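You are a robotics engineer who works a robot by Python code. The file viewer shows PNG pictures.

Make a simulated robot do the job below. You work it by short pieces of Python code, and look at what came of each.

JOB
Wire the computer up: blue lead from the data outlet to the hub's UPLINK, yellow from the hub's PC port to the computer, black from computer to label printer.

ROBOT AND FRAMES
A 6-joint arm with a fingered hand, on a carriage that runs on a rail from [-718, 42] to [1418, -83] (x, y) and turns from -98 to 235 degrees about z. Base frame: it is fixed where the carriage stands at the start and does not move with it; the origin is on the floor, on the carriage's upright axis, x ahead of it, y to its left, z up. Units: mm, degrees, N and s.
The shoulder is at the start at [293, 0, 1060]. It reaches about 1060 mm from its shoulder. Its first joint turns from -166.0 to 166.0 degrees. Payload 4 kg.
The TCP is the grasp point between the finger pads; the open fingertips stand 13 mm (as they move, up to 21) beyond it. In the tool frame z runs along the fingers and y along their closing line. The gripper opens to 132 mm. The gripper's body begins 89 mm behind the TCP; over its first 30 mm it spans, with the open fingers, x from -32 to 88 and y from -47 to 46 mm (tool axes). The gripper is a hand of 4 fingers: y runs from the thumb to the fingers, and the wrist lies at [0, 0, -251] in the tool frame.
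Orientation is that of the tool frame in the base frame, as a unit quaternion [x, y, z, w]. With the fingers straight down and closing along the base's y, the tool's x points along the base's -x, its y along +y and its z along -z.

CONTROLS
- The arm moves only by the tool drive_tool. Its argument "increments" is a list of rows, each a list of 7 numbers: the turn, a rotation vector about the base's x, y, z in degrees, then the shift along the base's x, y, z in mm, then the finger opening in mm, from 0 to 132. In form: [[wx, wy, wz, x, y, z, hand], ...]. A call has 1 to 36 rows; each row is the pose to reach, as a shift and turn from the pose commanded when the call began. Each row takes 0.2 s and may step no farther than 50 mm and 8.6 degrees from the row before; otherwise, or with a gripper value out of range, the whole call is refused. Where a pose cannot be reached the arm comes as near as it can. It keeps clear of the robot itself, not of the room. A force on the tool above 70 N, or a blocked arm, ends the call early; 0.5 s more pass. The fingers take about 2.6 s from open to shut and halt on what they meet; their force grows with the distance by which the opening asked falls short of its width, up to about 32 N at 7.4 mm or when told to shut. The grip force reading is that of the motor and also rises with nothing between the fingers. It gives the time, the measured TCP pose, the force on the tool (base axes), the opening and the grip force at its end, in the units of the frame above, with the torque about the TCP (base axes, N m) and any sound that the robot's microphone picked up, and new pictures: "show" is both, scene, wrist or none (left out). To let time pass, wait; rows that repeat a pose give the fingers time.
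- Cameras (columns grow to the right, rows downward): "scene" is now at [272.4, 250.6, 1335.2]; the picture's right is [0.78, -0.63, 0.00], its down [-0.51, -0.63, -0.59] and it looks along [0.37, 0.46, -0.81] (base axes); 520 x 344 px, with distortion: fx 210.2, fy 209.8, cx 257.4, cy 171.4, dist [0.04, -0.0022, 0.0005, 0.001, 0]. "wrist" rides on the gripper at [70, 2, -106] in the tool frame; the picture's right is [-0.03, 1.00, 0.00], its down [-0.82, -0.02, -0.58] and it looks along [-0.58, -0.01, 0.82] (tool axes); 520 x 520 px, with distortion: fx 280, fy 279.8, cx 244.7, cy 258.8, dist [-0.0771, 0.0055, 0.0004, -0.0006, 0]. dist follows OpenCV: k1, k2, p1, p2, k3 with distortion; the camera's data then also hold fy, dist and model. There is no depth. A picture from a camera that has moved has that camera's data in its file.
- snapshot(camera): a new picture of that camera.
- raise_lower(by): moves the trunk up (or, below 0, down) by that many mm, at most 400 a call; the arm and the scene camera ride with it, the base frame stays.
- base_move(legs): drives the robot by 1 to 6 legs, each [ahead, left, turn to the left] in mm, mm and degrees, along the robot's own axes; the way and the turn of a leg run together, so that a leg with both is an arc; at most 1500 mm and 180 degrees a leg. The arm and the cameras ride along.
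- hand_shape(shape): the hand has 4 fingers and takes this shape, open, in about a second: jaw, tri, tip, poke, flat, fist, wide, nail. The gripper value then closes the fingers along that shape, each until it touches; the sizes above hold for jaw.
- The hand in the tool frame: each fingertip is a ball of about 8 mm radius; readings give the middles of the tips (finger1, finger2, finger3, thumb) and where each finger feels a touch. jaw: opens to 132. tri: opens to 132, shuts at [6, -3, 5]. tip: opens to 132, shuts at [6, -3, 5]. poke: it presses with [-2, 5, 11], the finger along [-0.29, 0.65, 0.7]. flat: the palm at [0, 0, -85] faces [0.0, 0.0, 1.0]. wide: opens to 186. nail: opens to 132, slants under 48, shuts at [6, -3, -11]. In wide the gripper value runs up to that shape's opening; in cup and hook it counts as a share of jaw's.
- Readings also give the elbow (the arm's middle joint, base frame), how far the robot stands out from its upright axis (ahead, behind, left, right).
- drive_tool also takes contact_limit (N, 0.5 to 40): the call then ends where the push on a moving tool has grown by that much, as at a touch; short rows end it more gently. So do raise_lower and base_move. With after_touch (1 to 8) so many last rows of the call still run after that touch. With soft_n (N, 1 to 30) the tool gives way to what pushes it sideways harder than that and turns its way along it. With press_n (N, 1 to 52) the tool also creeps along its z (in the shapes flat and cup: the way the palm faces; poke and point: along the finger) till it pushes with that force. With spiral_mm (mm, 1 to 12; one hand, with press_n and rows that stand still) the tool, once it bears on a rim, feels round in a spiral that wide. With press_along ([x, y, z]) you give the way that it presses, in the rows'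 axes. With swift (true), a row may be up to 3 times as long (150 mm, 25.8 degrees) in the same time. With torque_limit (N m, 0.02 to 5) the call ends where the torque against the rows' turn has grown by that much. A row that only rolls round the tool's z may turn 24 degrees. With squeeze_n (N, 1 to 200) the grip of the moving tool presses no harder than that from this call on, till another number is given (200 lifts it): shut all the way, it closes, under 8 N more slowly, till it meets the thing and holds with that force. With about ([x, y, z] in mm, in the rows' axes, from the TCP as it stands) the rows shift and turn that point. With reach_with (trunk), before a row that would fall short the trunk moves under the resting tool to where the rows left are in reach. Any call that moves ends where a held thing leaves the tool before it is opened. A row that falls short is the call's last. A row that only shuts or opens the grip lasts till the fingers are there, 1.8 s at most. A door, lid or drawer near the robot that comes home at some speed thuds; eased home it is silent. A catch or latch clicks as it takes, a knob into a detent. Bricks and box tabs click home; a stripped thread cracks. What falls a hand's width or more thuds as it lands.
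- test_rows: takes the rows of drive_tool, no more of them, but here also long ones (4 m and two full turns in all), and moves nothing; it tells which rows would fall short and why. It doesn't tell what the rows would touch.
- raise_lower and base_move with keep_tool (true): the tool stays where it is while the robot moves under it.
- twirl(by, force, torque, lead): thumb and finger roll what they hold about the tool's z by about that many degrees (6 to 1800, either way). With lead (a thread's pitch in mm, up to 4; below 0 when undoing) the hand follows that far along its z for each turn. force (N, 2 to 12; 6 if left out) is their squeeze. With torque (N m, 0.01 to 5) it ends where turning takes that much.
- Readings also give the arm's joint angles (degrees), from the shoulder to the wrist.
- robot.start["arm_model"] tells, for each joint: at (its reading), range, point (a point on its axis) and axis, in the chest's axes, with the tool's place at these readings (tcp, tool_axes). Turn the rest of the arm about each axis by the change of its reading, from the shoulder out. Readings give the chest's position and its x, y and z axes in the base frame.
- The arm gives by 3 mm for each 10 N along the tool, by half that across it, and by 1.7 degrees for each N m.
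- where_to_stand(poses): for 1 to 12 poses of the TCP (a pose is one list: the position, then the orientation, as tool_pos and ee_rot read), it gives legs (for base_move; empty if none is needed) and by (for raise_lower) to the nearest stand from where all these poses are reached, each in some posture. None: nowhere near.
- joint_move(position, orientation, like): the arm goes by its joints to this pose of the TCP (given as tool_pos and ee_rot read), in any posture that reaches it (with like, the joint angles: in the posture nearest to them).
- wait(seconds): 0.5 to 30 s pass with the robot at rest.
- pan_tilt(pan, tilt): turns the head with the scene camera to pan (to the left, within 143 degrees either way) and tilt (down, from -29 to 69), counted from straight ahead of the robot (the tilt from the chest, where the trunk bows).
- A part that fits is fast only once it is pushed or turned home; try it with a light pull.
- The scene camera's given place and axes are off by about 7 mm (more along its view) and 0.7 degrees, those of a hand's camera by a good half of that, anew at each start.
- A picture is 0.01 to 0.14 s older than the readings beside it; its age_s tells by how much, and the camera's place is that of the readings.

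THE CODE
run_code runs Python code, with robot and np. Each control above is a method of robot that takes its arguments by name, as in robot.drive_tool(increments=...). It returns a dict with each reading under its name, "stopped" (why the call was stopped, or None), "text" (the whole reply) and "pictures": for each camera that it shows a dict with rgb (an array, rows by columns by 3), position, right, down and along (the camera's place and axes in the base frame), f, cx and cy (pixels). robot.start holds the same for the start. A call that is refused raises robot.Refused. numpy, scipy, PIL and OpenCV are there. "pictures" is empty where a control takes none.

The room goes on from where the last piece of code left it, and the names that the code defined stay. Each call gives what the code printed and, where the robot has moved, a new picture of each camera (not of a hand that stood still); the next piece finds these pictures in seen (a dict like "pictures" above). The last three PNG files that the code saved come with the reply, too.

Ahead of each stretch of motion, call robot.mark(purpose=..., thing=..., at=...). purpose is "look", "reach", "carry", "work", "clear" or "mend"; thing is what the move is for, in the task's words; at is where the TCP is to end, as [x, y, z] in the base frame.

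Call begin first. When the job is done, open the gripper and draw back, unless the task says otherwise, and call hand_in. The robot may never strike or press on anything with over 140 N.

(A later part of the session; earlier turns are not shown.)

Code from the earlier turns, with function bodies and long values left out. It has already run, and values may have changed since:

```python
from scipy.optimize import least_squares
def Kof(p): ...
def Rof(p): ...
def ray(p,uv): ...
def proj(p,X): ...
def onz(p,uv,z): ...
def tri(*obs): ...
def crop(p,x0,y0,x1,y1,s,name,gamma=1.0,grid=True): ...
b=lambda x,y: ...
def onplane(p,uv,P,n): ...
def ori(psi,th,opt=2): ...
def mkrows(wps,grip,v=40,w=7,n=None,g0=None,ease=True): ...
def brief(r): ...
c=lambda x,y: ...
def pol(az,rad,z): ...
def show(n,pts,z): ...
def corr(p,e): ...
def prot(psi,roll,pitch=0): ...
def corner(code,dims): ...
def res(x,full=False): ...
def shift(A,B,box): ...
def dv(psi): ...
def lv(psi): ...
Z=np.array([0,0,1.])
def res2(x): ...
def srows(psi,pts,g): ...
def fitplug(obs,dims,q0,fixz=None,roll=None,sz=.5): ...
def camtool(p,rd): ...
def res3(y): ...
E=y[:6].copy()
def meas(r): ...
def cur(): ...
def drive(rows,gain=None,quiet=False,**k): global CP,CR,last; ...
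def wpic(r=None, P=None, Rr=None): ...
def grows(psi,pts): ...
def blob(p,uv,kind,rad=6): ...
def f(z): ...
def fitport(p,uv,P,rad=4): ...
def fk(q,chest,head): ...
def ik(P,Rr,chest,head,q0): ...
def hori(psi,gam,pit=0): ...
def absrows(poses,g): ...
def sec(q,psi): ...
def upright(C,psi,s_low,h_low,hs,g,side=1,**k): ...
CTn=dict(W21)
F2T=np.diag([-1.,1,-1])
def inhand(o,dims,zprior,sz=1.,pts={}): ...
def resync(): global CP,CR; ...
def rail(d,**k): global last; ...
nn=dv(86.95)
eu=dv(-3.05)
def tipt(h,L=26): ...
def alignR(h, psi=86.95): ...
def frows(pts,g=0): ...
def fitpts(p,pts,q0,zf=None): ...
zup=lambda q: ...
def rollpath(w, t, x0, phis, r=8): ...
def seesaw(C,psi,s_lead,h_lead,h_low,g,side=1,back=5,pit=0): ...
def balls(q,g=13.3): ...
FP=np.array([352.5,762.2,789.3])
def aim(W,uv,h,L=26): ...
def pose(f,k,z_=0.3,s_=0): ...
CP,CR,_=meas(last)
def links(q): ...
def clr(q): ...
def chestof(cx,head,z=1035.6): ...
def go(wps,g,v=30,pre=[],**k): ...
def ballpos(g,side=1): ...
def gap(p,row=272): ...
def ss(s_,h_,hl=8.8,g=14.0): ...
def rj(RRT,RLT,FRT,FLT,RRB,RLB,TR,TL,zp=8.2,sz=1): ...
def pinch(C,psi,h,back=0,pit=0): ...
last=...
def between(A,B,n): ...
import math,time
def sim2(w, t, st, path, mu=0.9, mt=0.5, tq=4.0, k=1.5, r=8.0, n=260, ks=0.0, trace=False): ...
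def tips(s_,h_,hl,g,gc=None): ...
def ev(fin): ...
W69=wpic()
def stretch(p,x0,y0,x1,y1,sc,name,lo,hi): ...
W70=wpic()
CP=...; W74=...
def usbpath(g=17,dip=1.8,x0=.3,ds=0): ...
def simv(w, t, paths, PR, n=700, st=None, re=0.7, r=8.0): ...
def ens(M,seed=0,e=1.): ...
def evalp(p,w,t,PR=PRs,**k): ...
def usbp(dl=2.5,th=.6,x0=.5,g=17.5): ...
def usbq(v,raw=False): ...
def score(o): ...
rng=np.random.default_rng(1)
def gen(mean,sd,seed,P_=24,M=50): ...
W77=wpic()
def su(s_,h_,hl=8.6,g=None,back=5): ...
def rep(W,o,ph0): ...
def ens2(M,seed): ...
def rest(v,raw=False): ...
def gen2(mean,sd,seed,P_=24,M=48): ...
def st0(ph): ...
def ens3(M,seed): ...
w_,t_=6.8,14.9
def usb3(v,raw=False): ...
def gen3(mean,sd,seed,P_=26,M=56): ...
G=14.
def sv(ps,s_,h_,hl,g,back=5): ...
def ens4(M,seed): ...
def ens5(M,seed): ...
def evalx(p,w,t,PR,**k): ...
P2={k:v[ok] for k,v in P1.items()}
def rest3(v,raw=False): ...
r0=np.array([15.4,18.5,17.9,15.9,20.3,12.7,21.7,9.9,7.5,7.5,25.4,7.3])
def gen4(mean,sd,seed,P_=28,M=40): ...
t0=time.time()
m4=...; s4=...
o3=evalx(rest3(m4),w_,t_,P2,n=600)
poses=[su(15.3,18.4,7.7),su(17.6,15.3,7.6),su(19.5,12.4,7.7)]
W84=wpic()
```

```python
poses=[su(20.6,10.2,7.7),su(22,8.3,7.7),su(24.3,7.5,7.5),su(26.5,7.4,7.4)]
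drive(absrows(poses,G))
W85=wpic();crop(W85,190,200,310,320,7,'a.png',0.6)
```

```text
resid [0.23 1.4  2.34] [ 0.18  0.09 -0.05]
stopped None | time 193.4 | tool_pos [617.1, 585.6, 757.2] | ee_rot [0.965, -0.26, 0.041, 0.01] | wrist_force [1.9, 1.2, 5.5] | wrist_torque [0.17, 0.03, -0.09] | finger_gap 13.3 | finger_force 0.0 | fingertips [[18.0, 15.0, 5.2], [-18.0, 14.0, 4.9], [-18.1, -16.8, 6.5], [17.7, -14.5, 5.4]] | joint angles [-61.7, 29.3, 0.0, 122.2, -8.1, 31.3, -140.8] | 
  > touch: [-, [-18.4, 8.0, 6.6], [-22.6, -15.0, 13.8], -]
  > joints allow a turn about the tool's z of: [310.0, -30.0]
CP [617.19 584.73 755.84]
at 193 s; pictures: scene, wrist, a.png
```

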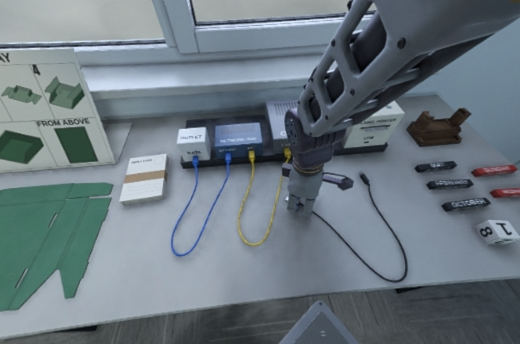

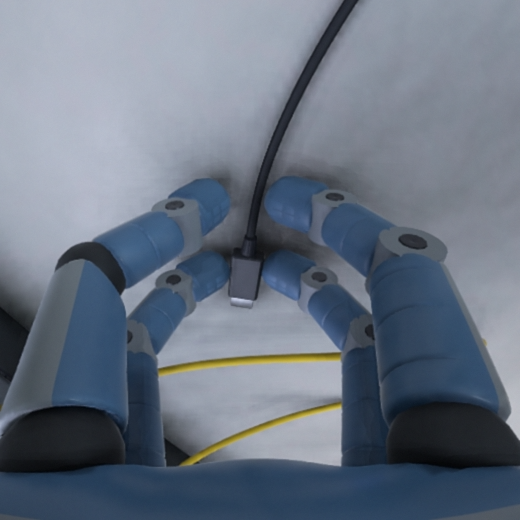

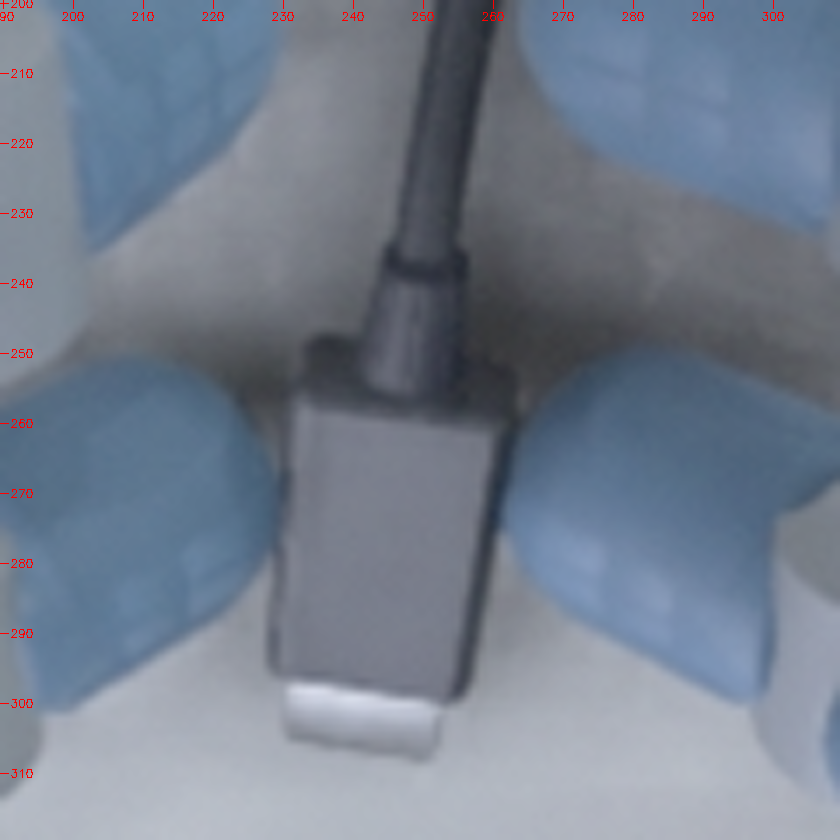

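```python
qq=rep(W85,dict(RRT=(261.8,260.3),RLT=(263.8,252.3),FRT=(255.3,300),RRB=(231.3,257),FRB=(227.7,296),RLB=(233.5,247.5)),80)
print(last['text']);crop(W85,215,225,280,320,11,'a.png',0.5)
```

```text
fit [599.53 598.54 745.42 143.   -84.44 -10.51] rms 0.53
fit [598.36 599.28 744.04 142.77 -83.94  -4.38] rms 1.88
  s,along,z,yaw,roll [ 8.5 -0.2  5.4 -6.9 84.4]
  s,along,z,yaw,roll [ 8.4  1.2  4.  -7.1 83.9]
  tip s,along,h [25.6 -4.9  8.1]
  tip s,along,h [-5.2 -4.9  6.5]
time: 193.4
tool_pos: [617.1, 585.6, 757.2]
ee_rot: [0.965, -0.26, 0.041, 0.01]
wrist_force: [1.9, 1.2, 5.5]
wrist_torque: [0.17, 0.03, -0.09]
finger_gap: 13.3
finger_force: 0.0
shape: tip
fingertips: [[18.0, 15.0, 5.2], [-18.0, 14.0, 4.9], [-18.1, -16.8, 6.5], [17.7, -14.5, 5.4]]
touch: [-, [-18.4, 8.0, 6.6], [-22.6, -15.0, 13.8], -]
joint angles: [-61.7, 29.3, 0.0, 122.2, -8.1, 31.3, -140.8]
elbow: [603.3, 379.7, 1317.5]
joints allow a turn about the tool's z of: [310.0, -30.0]
trunk travel left (down, up): [-281.0, 348.0]
robot x, y, heading: [336.2, -18.1, 30.1]
stands out: [1122.0, 1120.0, 858.0, 902.0]
chest position: [613.4, 139.4, 968.0]
chest axes: [[0.8636, 0.5042, 0.0001], [-0.5042, 0.8636, 0.0001], [0.0, -0.0001, 1.0]]
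head pan, tilt: [50.8, 53.8]
at 193 s; pictures: a.png
```

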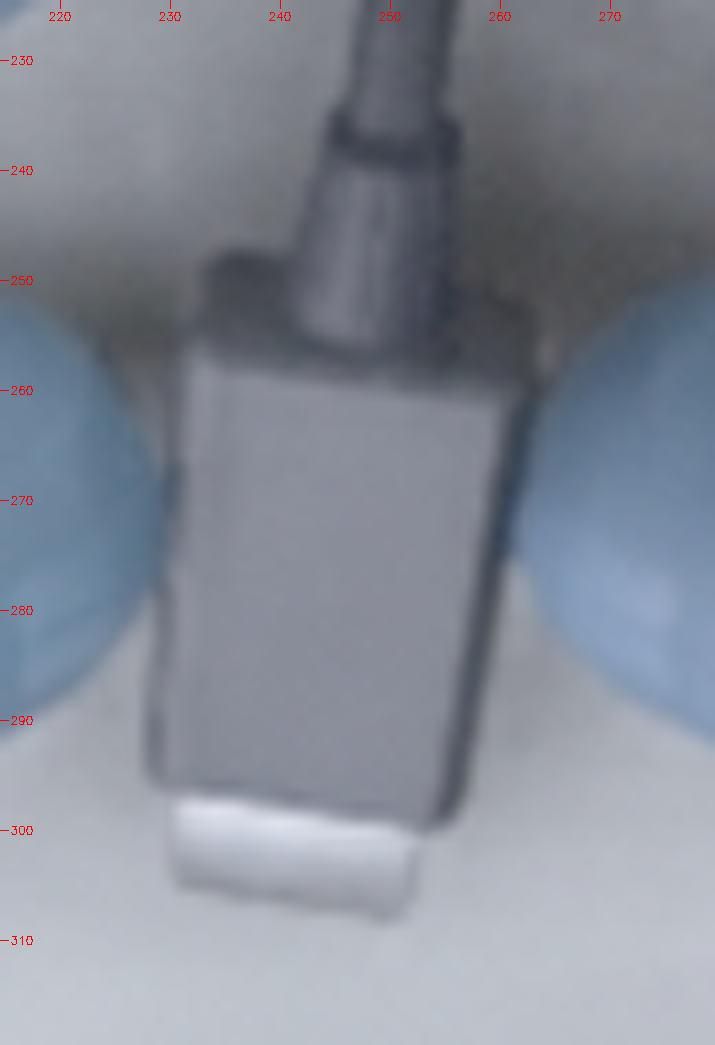

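```python
robot.mark(purpose='reach',thing='black lead, computer plug',at=[float(v) for v in CP])
drive([[0,0,0,0,0,.3,0],[0,0,0,0,0,.3,0]],squeeze_n=22)
W86=wpic();crop(W86,215,225,280,320,11,'a.png',0.5)
```

```text
resid [-0.32  0.02  0.14] [ 0.03  0.08 -0.29]
stopped None | time 195.2 | tool_pos [616.8, 585.0, 755.9] | ee_rot [0.964, -0.262, 0.041, 0.011] | wrist_force [0.9, 0.1, 2.5] | wrist_torque [0.02, 0.02, -0.03] | finger_gap 0.0 | finger_force 21.7 | fingertips [[18.2, 7.3, 6.5], [-18.2, 13.2, 4.1], [-18.1, -13.0, 3.8], [17.5, -2.1, 6.2]] | joint angles [-61.7, 29.4, 0.0, 122.3, -8.1, 31.2, -140.7] | 
  > touch: [-, [-19.0, 7.8, 5.4], [-19.3, -8.6, 3.4], -]
  > joints allow a turn about the tool's z of: [310.0, -30.0]
CP [617.11 584.74 756.17]
at 195 s; pictures: scene, wrist, a.png
```

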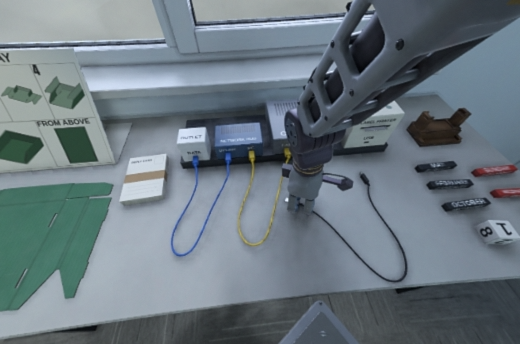

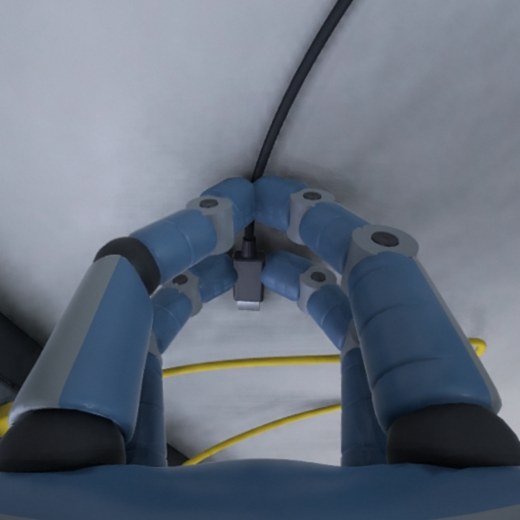

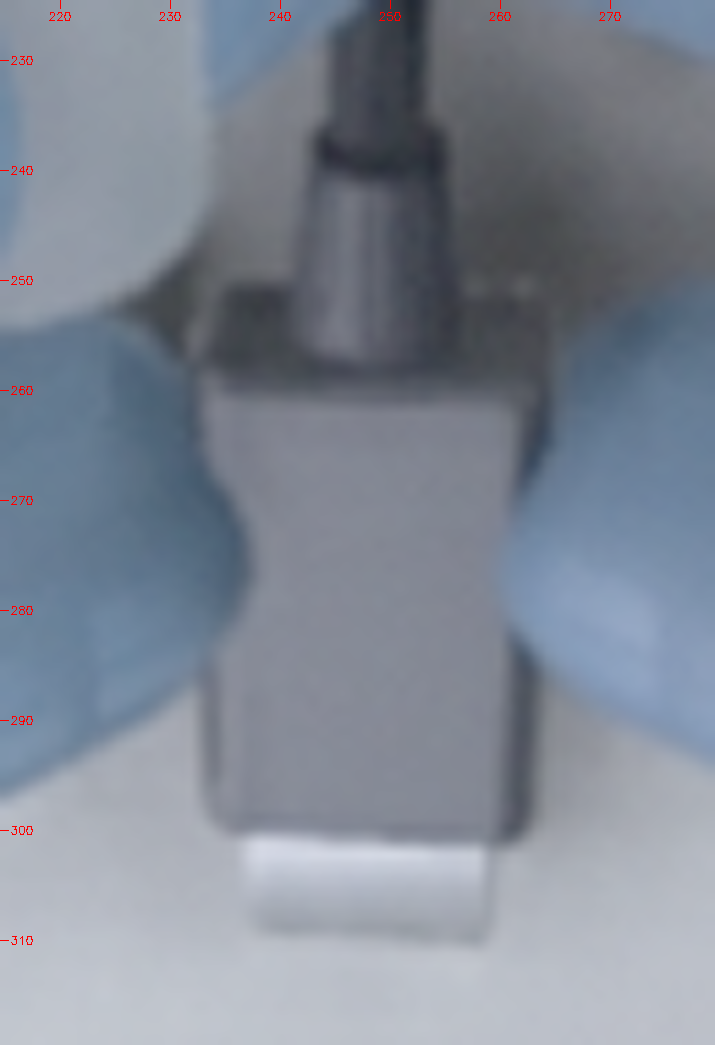

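```python
DF=[28.3,15.0,6.8]
for W,a,b in[(W77,(248.5,306.5),(249,321)),(W74,(251.2,289.2),(252,302.3))]:
    p_=corr(W,E);print(np.linalg.norm((onz(p_,np.array(a),755)-onz(p_,np.array(b),753.3))[:2]))
LU=23.8
def inh(o,pts,zp=7.,sz=1.,dims=DF):
    pc=corr(CTn,E)
    def f(q):
        Rp=prot(q[3],q[4],q[5]);X=np.array([q[:3]+F2T@Rp.apply(corner(k,dims)) for k in o])
        out=list(((proj(pc,X)-np.array(list(o.values())))/.6).ravel())
        for k,v in pts.items(): out+=list((proj(pc,q[:3]+F2T@Rp.apply(k))[0]-v)/.6)
        return np.r_[out,(q[2]-zp)/sz]
    s=least_squares(f,[-23,0,8,0,0,0]);print('in hand: centre',s.x[:3],'yaw,roll,pitch',s.x[3:],'rms',np.sqrt(np.mean(s.fun**2)).round(2));return s.x
def usb(RRT,RLT,FRT,FLT,RRB,RLB,TR,TL,**k):
    return inh(dict(RRT=RRT,RLT=RLT,FRT=FRT,FLT=FLT,RRB=RRB,RLB=RLB),{(LU,-5.9,1.8):TR,(LU,5.9,1.8):TL},**k)
HA=usb((232.5,260.5),(264,261),(233.3,300.5),(262.8,301.5),(234,250.5),(263.5,251),(237.3,309.5),(258.8,310.3))
Ri=alignR(HA);print(np.degrees((Ri*hori(86.95,0).inv()).as_rotvec()),tipt(HA,LU))
print(onplane(corr(W69,E),(244.3,329.9),FP,nn));crop(W70,0,270,100,370,9,'a.png',0.7)
```

```text
9.715071791278522
9.800923023013134
in hand: centre [-23.01  -1.26   6.68] yaw,roll,pitch [-1.12  2.54 -4.54] rms 0.74
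[ 4.37 -2.82  1.22] [-46.73  -1.73   8.57]
[611.78 748.38 787.64]
at 195 s; pictures: a.png
```

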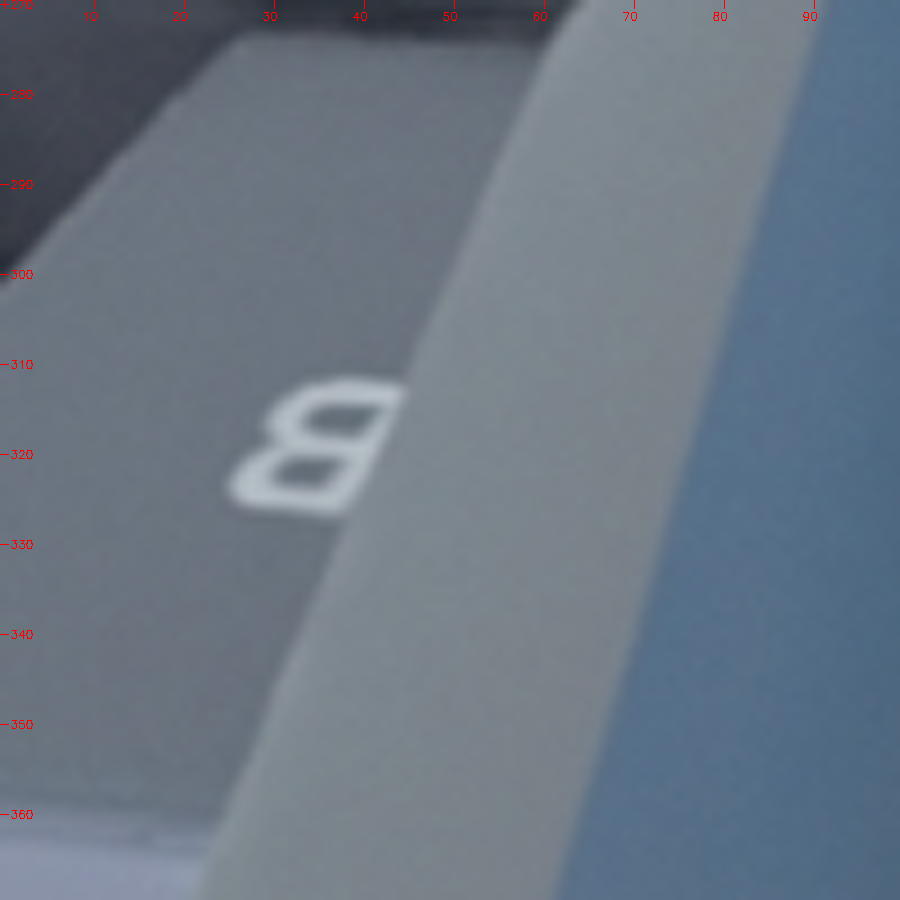

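```python
Pp=np.array([711.7,743.1,788.3])
T=Pp-12*nn-Ri.apply(tipt(HA,LU));print(T)
robot.mark(purpose='carry',thing='black lead, first plug to the computer USB port',at=[float(v) for v in T])
wps=[(CP+[1,1,14],CR),(np.array([660,610,790.]),hori(122,0,-1)),(T-30*nn-6*eu+1*Z,Ri),(T,Ri)]
go(wps,0,v=26)
W87=wpic();crop(W87,210,230,290,345,9,'a.png',0.55)
```

```text
[707.52 683.95 793.1 ]
resid [ 1.01  0.4  -1.1 ] [-0.07  0.12 -0.04]
stopped None | time 198.2 | tool_pos [707.8, 683.9, 792.1] | ee_rot [-0.695, 0.718, 0.011, 0.043] | wrist_force [0.0, 0.7, -0.4] | wrist_torque [-0.01, 0.01, 0.01] | finger_gap 0.0 | finger_force 21.8 | fingertips [[18.2, 7.3, 6.5], [-18.2, 13.2, 4.1], [-18.1, -13.0, 3.8], [17.5, -2.1, 6.2]] | joint angles [-50.7, 32.3, 0.0, 107.7, -3.3, 35.4, -94.6] | 
  > touch: [-, [-18.3, 7.3, 4.5], [-18.9, -7.8, 4.9], -]
  > joints allow a turn about the tool's z of: [260.0, -70.0]
CP [708.23 684.23 792.33]
at 198 s; pictures: scene, wrist, a.png
```

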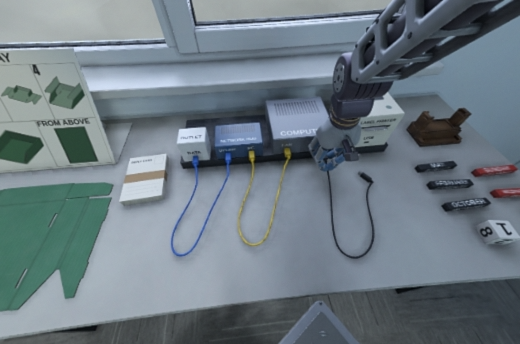

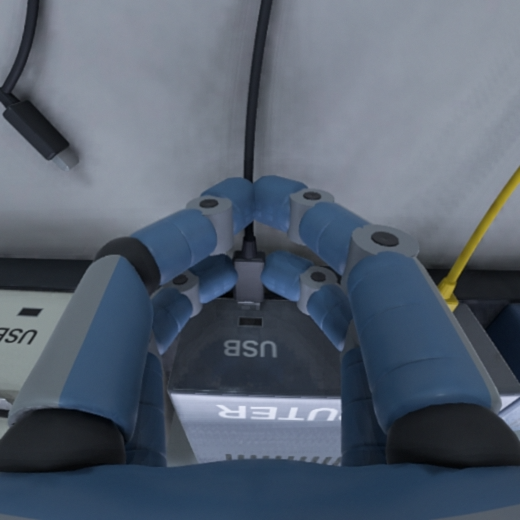

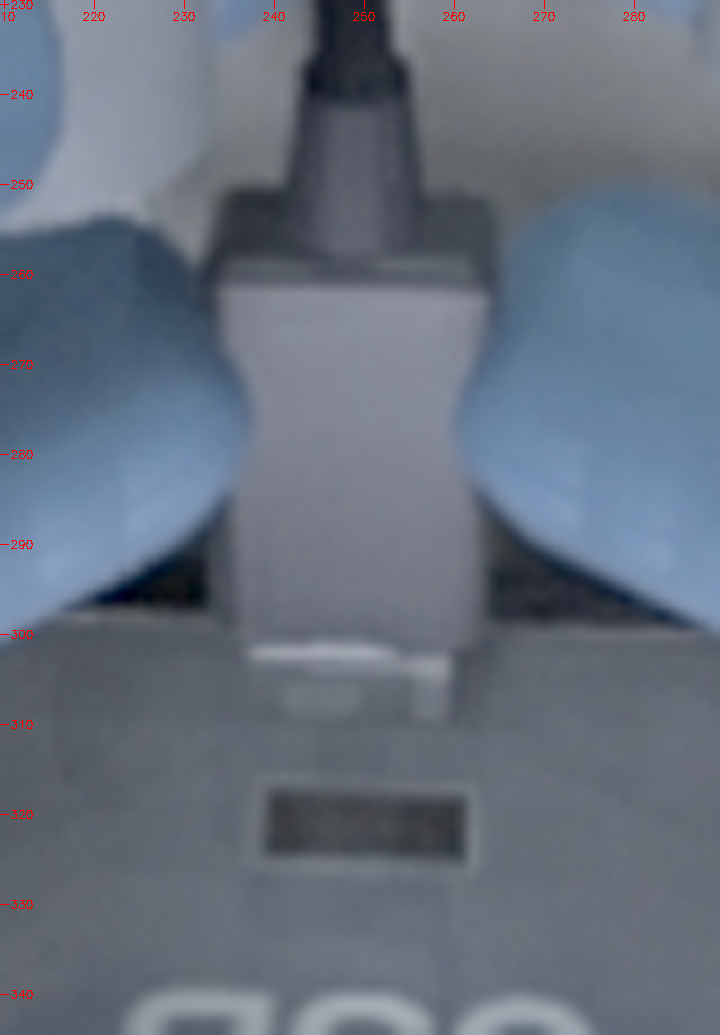

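```python
HA=usb((232.5,260.7),(264.3,261.2),(233.3,300.6),(263,301.6),(234.2,250.5),(263.8,251),(237.3,309.5),(259.2,310.3))
aim(W87,(250.2,321.4),HA,LU)
for uv in[(239,317.5),(261.8,318),(238.5,324.8),(261.6,325.4)]:print(onplane(corr(W87,E),uv,FP,nn))
print(np.degrees((alignR(HA)*CR.inv()).as_rotvec()))
crop(W87,0,280,70,350,12,'a.png',0.9);crop(W87,0,70,100,190,9,'b.png',0.6)
```

```text
in hand: centre [-22.82  -1.17   6.39] yaw,roll,pitch [-1.11  2.64 -4.79] rms 0.83
port [711.13 743.09 788.23] tip [711.68 731.18 787.66] ahead,right,up 11.86477133565575 -1.1799157306394579 0.5707021322643868
[717.89 742.73 785.59]
[704.28 743.46 785.48]
[717.89 742.73 790.94]
[704.42 743.45 790.89]
[ 0.29 -0.19  0.03]
at 198 s; pictures: a.png, b.png
```

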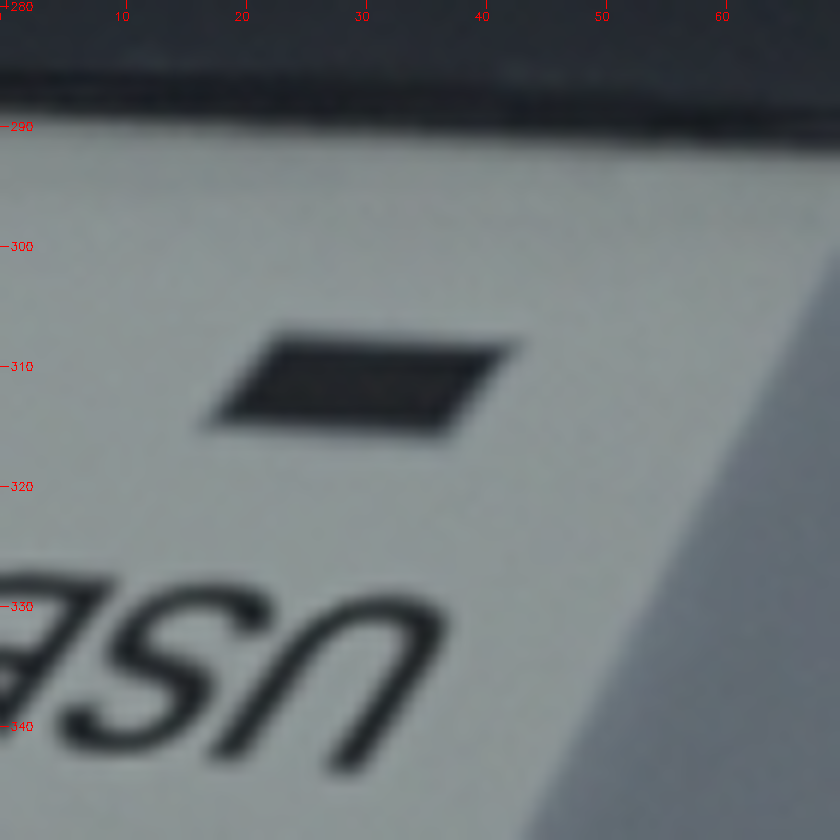

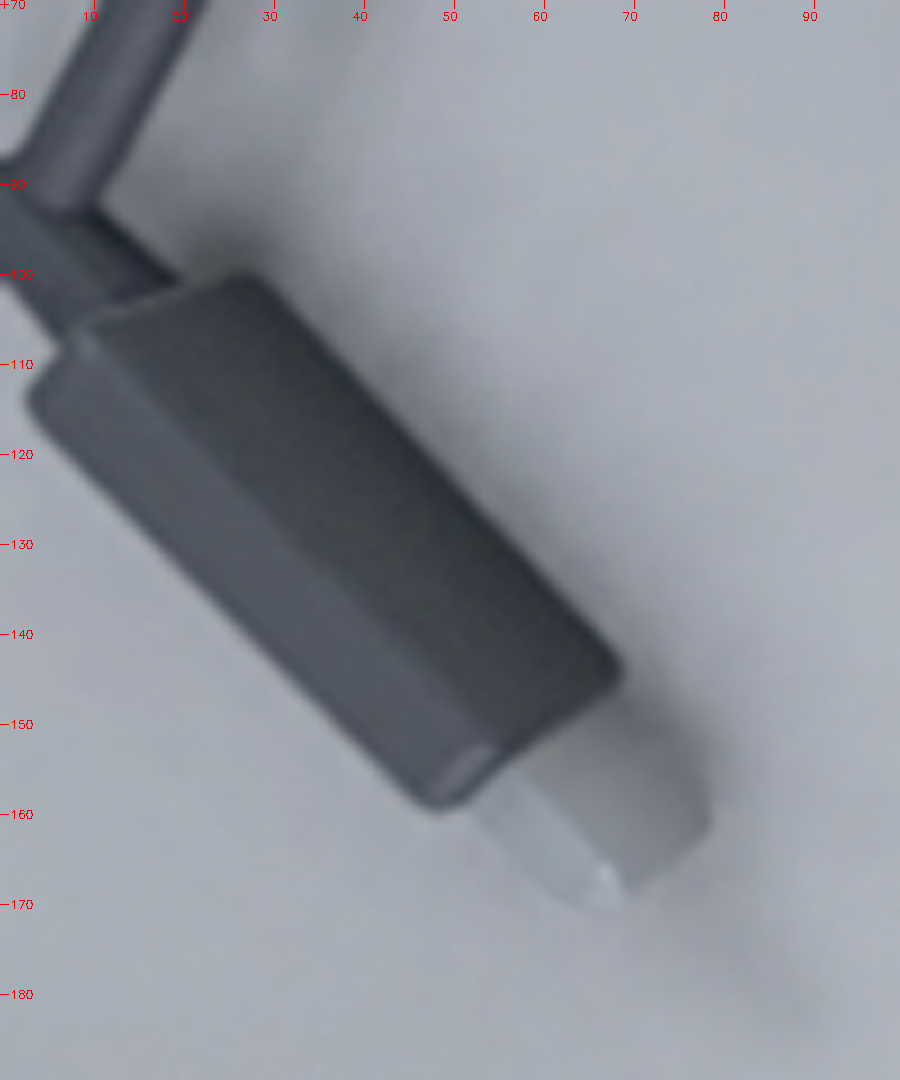

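```python
robot.mark(purpose='work',thing='black lead into the computer USB port',at=[float(v) for v in CP+21.5*nn-1.2*eu])
P_in=CP.copy()
drive(frows([(4,-.8,.2),(7.5,-1.2,.3),(9.5,-1.2,.3)]))
W88=wpic();crop(W88,220,280,280,330,15,'a.png',0.55)
```

```text
resid [-0.45 -0.88 -0.42] [0.14 0.03 0.07]
stopped None | time 199.1 | tool_pos [707.1, 692.8, 791.8] | ee_rot [-0.695, 0.717, 0.012, 0.044] | wrist_force [-0.6, -0.2, 0.1] | wrist_torque [0.0, 0.04, -0.02] | finger_gap 0.0 | finger_force 21.6 | fingertips [[18.2, 7.3, 6.5], [-18.2, 13.2, 4.1], [-18.1, -13.0, 3.8], [17.5, -2.1, 6.2]] | joint angles [-50.9, 33.1, 0.0, 106.2, -3.3, 36.0, -94.4] | 
  > touch: [-, [-18.2, 7.9, 4.7], [-18.8, -7.8, 4.6], -]
  > joints allow a turn about the tool's z of: [260.0, -70.0]
CP [707.43 693.56 792.52]
at 199 s; pictures: scene, wrist, a.png
```

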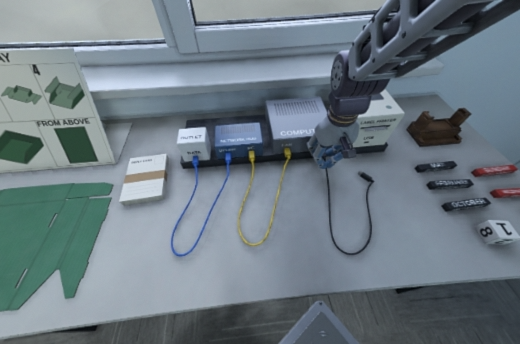

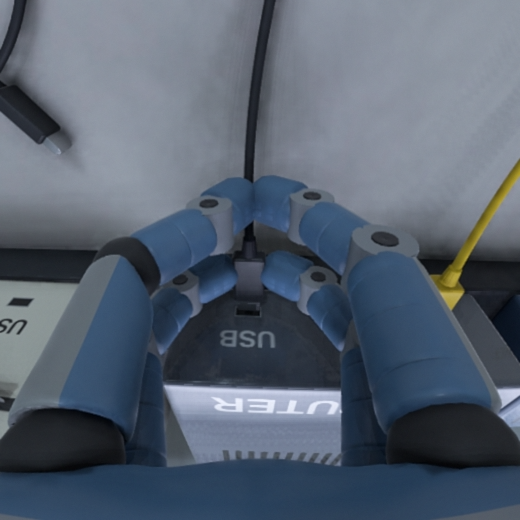

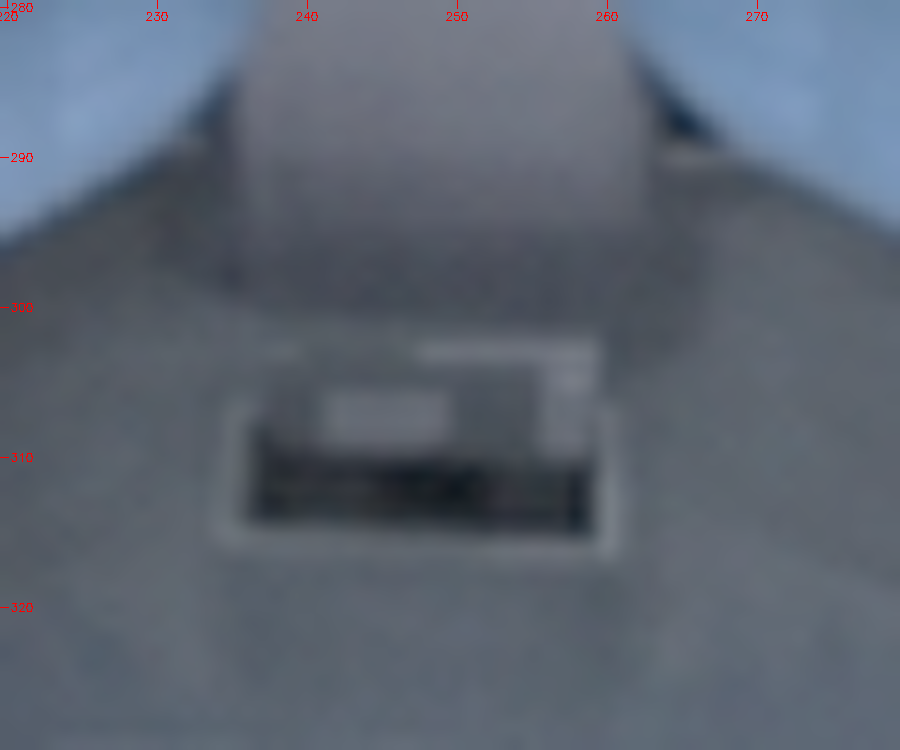

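```python
f_,s_,z_=aim(W88,(247.6,311.2),HA,LU)
s_=float(np.clip(s_,-.6,.6));z_=float(np.clip(z_,-.6,.6))
P_b=CP.copy()
drive(frows([(1.5,s_,z_),(3.5,s_,z_),(5.5,s_,z_),(7.5,s_,z_)]),contact_limit=6)
W89=wpic();crop(W89,220,250,280,330,12,'a.png',0.55);print((CP-P_b)@nn)
```

```text
port [711.37 743.08 788.42] tip [710.85 740.52 787.89] ahead,right,up 2.5870123524371693 0.3805230998763844 0.5259534087321072
stopped stopped in row 4: the force on the tool changed by as much as was asked; the commanded pose now lies on the row's line, as far along as the tool got | time 200.6 | tool_pos [707.0, 696.5, 791.4] | ee_rot [-0.695, 0.718, 0.01, 0.041] | wrist_force [1.0, -1.9, -0.7] | wrist_torque [0.01, -0.01, -0.03] | finger_gap 0.0 | finger_force 21.8 | fingertips [[18.2, 7.3, 6.5], [-18.2, 13.2, 4.1], [-18.1, -13.0, 3.8], [17.5, -2.1, 6.2]] | joint angles [-51.0, 33.5, 0.0, 105.3, -3.3, 36.7, -94.2] | 
  > touch: [-, [-18.1, 8.4, 5.1], [-18.8, -8.3, 4.5], -]
  > joints allow a turn about the tool's z of: [260.0, -70.0]
  > stopped in row 4: the force on the tool changed by as much as was asked; the commanded pose now lies on the row's line, as far along as the tool got
CP [706.86 696.54 792.18]
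2.9444699596446866
at 201 s; pictures: scene, wrist, a.png
```

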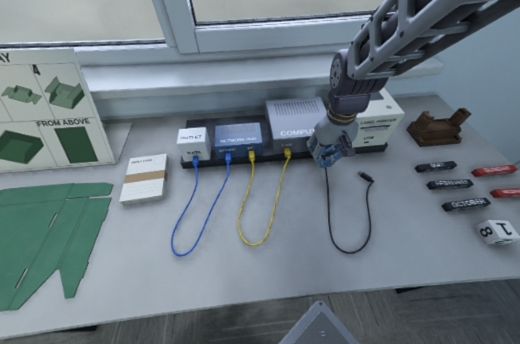

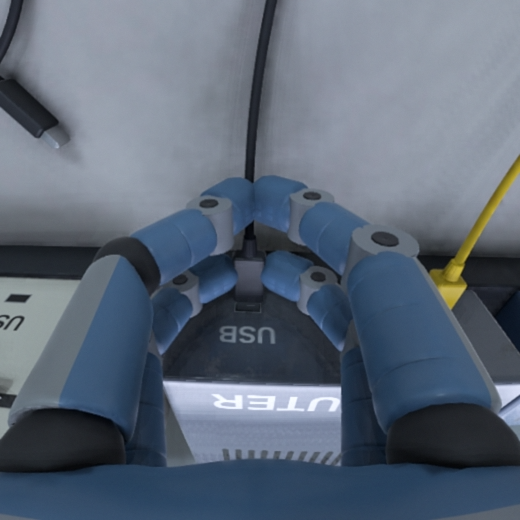

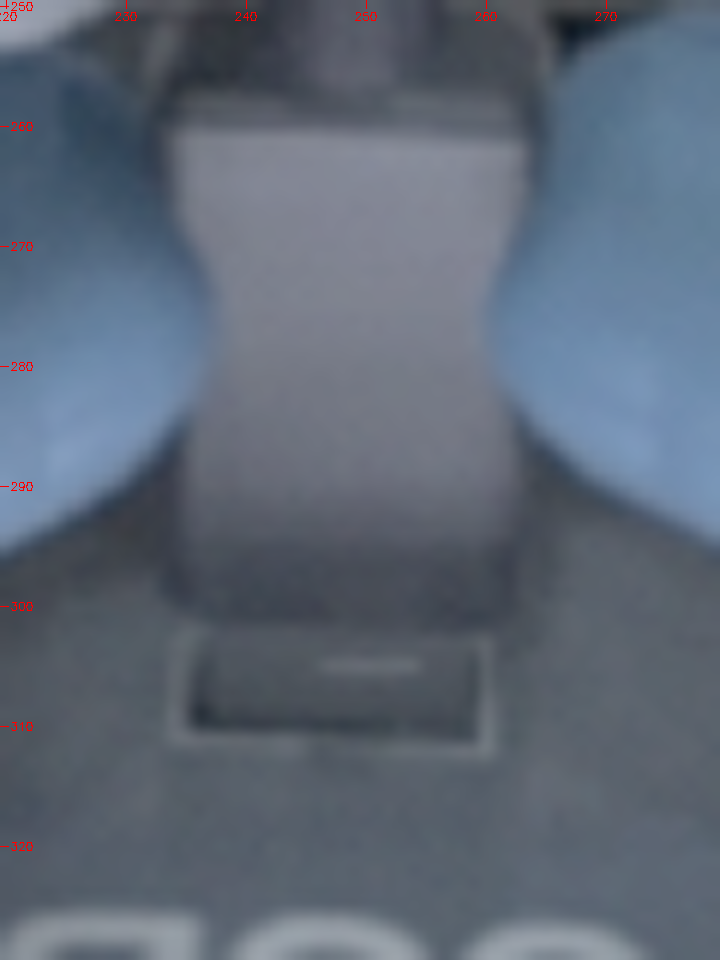

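```python
P_b=CP.copy()
drive(frows([(-.3,.6,.8),(1.5,.6,.8),(3.5,.6,.8),(5.5,.6,.8)]),contact_limit=9)
W90=wpic();crop(W90,220,250,280,330,12,'a.png',0.55);print((CP-P_b)@nn)
```

```text
stopped stopped in row 4: the force on the tool changed by as much as was asked; the commanded pose now lies on the row's line, as far along as the tool got | time 202.3 | tool_pos [709.0, 697.1, 791.5] | ee_rot [-0.695, 0.718, 0.008, 0.04] | wrist_force [0.5, -3.6, 0.6] | wrist_torque [0.0, 0.01, -0.04] | finger_gap 0.0 | finger_force 21.8 | fingertips [[18.2, 7.3, 6.5], [-18.2, 13.2, 4.1], [-18.1, -13.0, 3.8], [17.5, -2.1, 6.2]] | joint angles [-51.0, 33.7, 0.0, 104.8, -3.4, 37.3, -94.1] | 
  > touch: [-, [-17.5, 7.9, 4.2], [-19.8, -7.7, 3.8], -]
  > joints allow a turn about the tool's z of: [260.0, -70.0]
  > stopped in row 4: the force on the tool changed by as much as was asked; the commanded pose now lies on the row's line, as far along as the tool got
CP [708.94 697.37 792.07]
0.9441485180081414
at 202 s; pictures: scene, wrist, a.png
```

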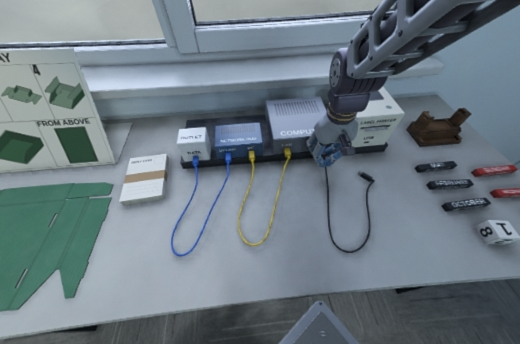

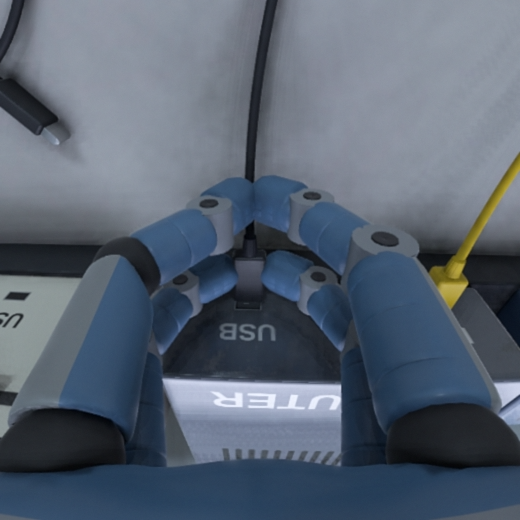

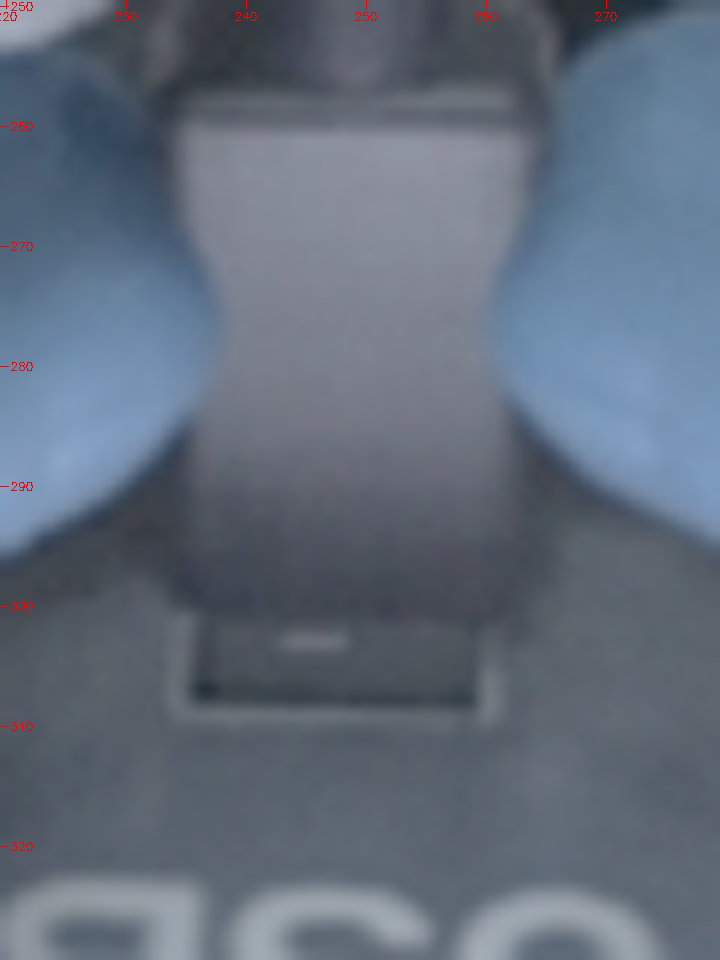

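```python
P_b=CP.copy()
drive(frows([(2,0,0),(4,0,0),(6,0,0),(8,0,0),(10,0,0),(11.5,0,0)]),contact_limit=13)
W91=wpic();crop(W91,220,240,280,330,12,'a.png',0.55);print((CP-P_b)@nn)
```

```text
resid [-0.99 -4.57  1.1 ] [-0.08 -0.07 -0.17]
stopped None | time 203.8 | tool_pos [707.9, 704.5, 791.6] | ee_rot [-0.694, 0.719, 0.007, 0.04] | wrist_force [-0.2, -16.0, 1.9] | wrist_torque [-0.02, -0.01, 0.04] | finger_gap 0.0 | finger_force 21.9 | fingertips [[18.2, 7.3, 6.5], [-18.2, 13.2, 4.1], [-18.1, -13.0, 3.8], [17.5, -2.1, 6.2]] | joint angles [-51.1, 34.4, 0.0, 103.5, -3.4, 37.9, -94.1] | 
  > touch: [-, [-17.6, 7.6, 4.9], [-18.6, -8.2, 4.6], -]
  > joints allow a turn about the tool's z of: [260.0, -70.0]
  > heard: snap
CP [709.3  707.71 792.35]
10.346941315362933
at 204 s; pictures: scene, wrist, a.png
```

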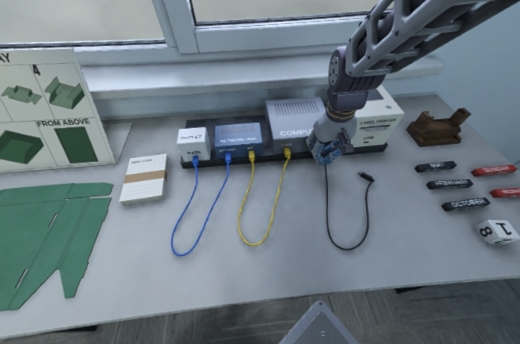

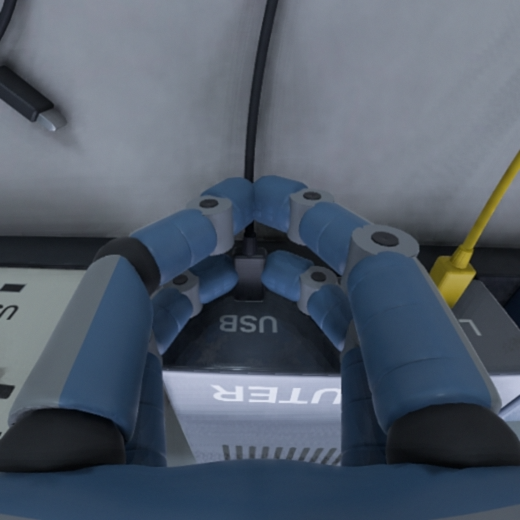

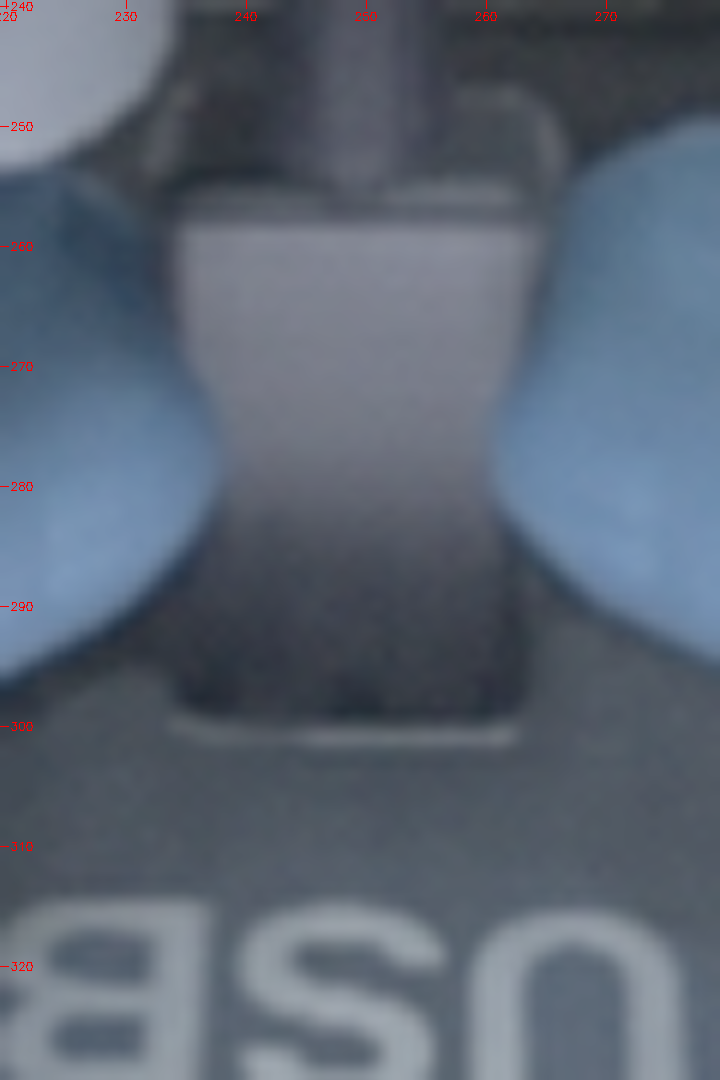

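```python
drive(frows([(-3,0,0),(-6,0,0),(-8,0,0)]))
W92=wpic();crop(W92,220,240,280,330,12,'a.png',0.55)
S=robot.snapshot(camera='scene')['pictures']['scene'];crop(S,300,80,440,260,7,'b.png',0.8)
crop(W92,0,0,130,160,7,'c.png',0.6)
```

```text
resid [-0.76  2.39  0.67] [ 0.59 -0.07 -0.02]
stopped None | time 205.1 | tool_pos [707.5, 702.2, 792.9] | ee_rot [-0.694, 0.718, 0.011, 0.044] | wrist_force [0.2, 2.6, -0.3] | wrist_torque [0.02, 0.02, -0.03] | finger_gap 0.0 | finger_force 21.6 | fingertips [[18.2, 7.3, 6.5], [-18.2, 13.2, 4.1], [-18.1, -13.0, 3.8], [17.5, -2.1, 6.2]] | joint angles [-51.1, 33.9, 0.0, 104.3, -3.4, 37.0, -94.1] | 
  > touch: [-, [-17.7, 8.0, 4.8], [-20.4, -7.9, 3.2], -]
  > joints allow a turn about the tool's z of: [260.0, -70.0]
CP [708.69 700.32 792.51]
at 205 s; pictures: scene, wrist, a.png, b.png, c.png
```

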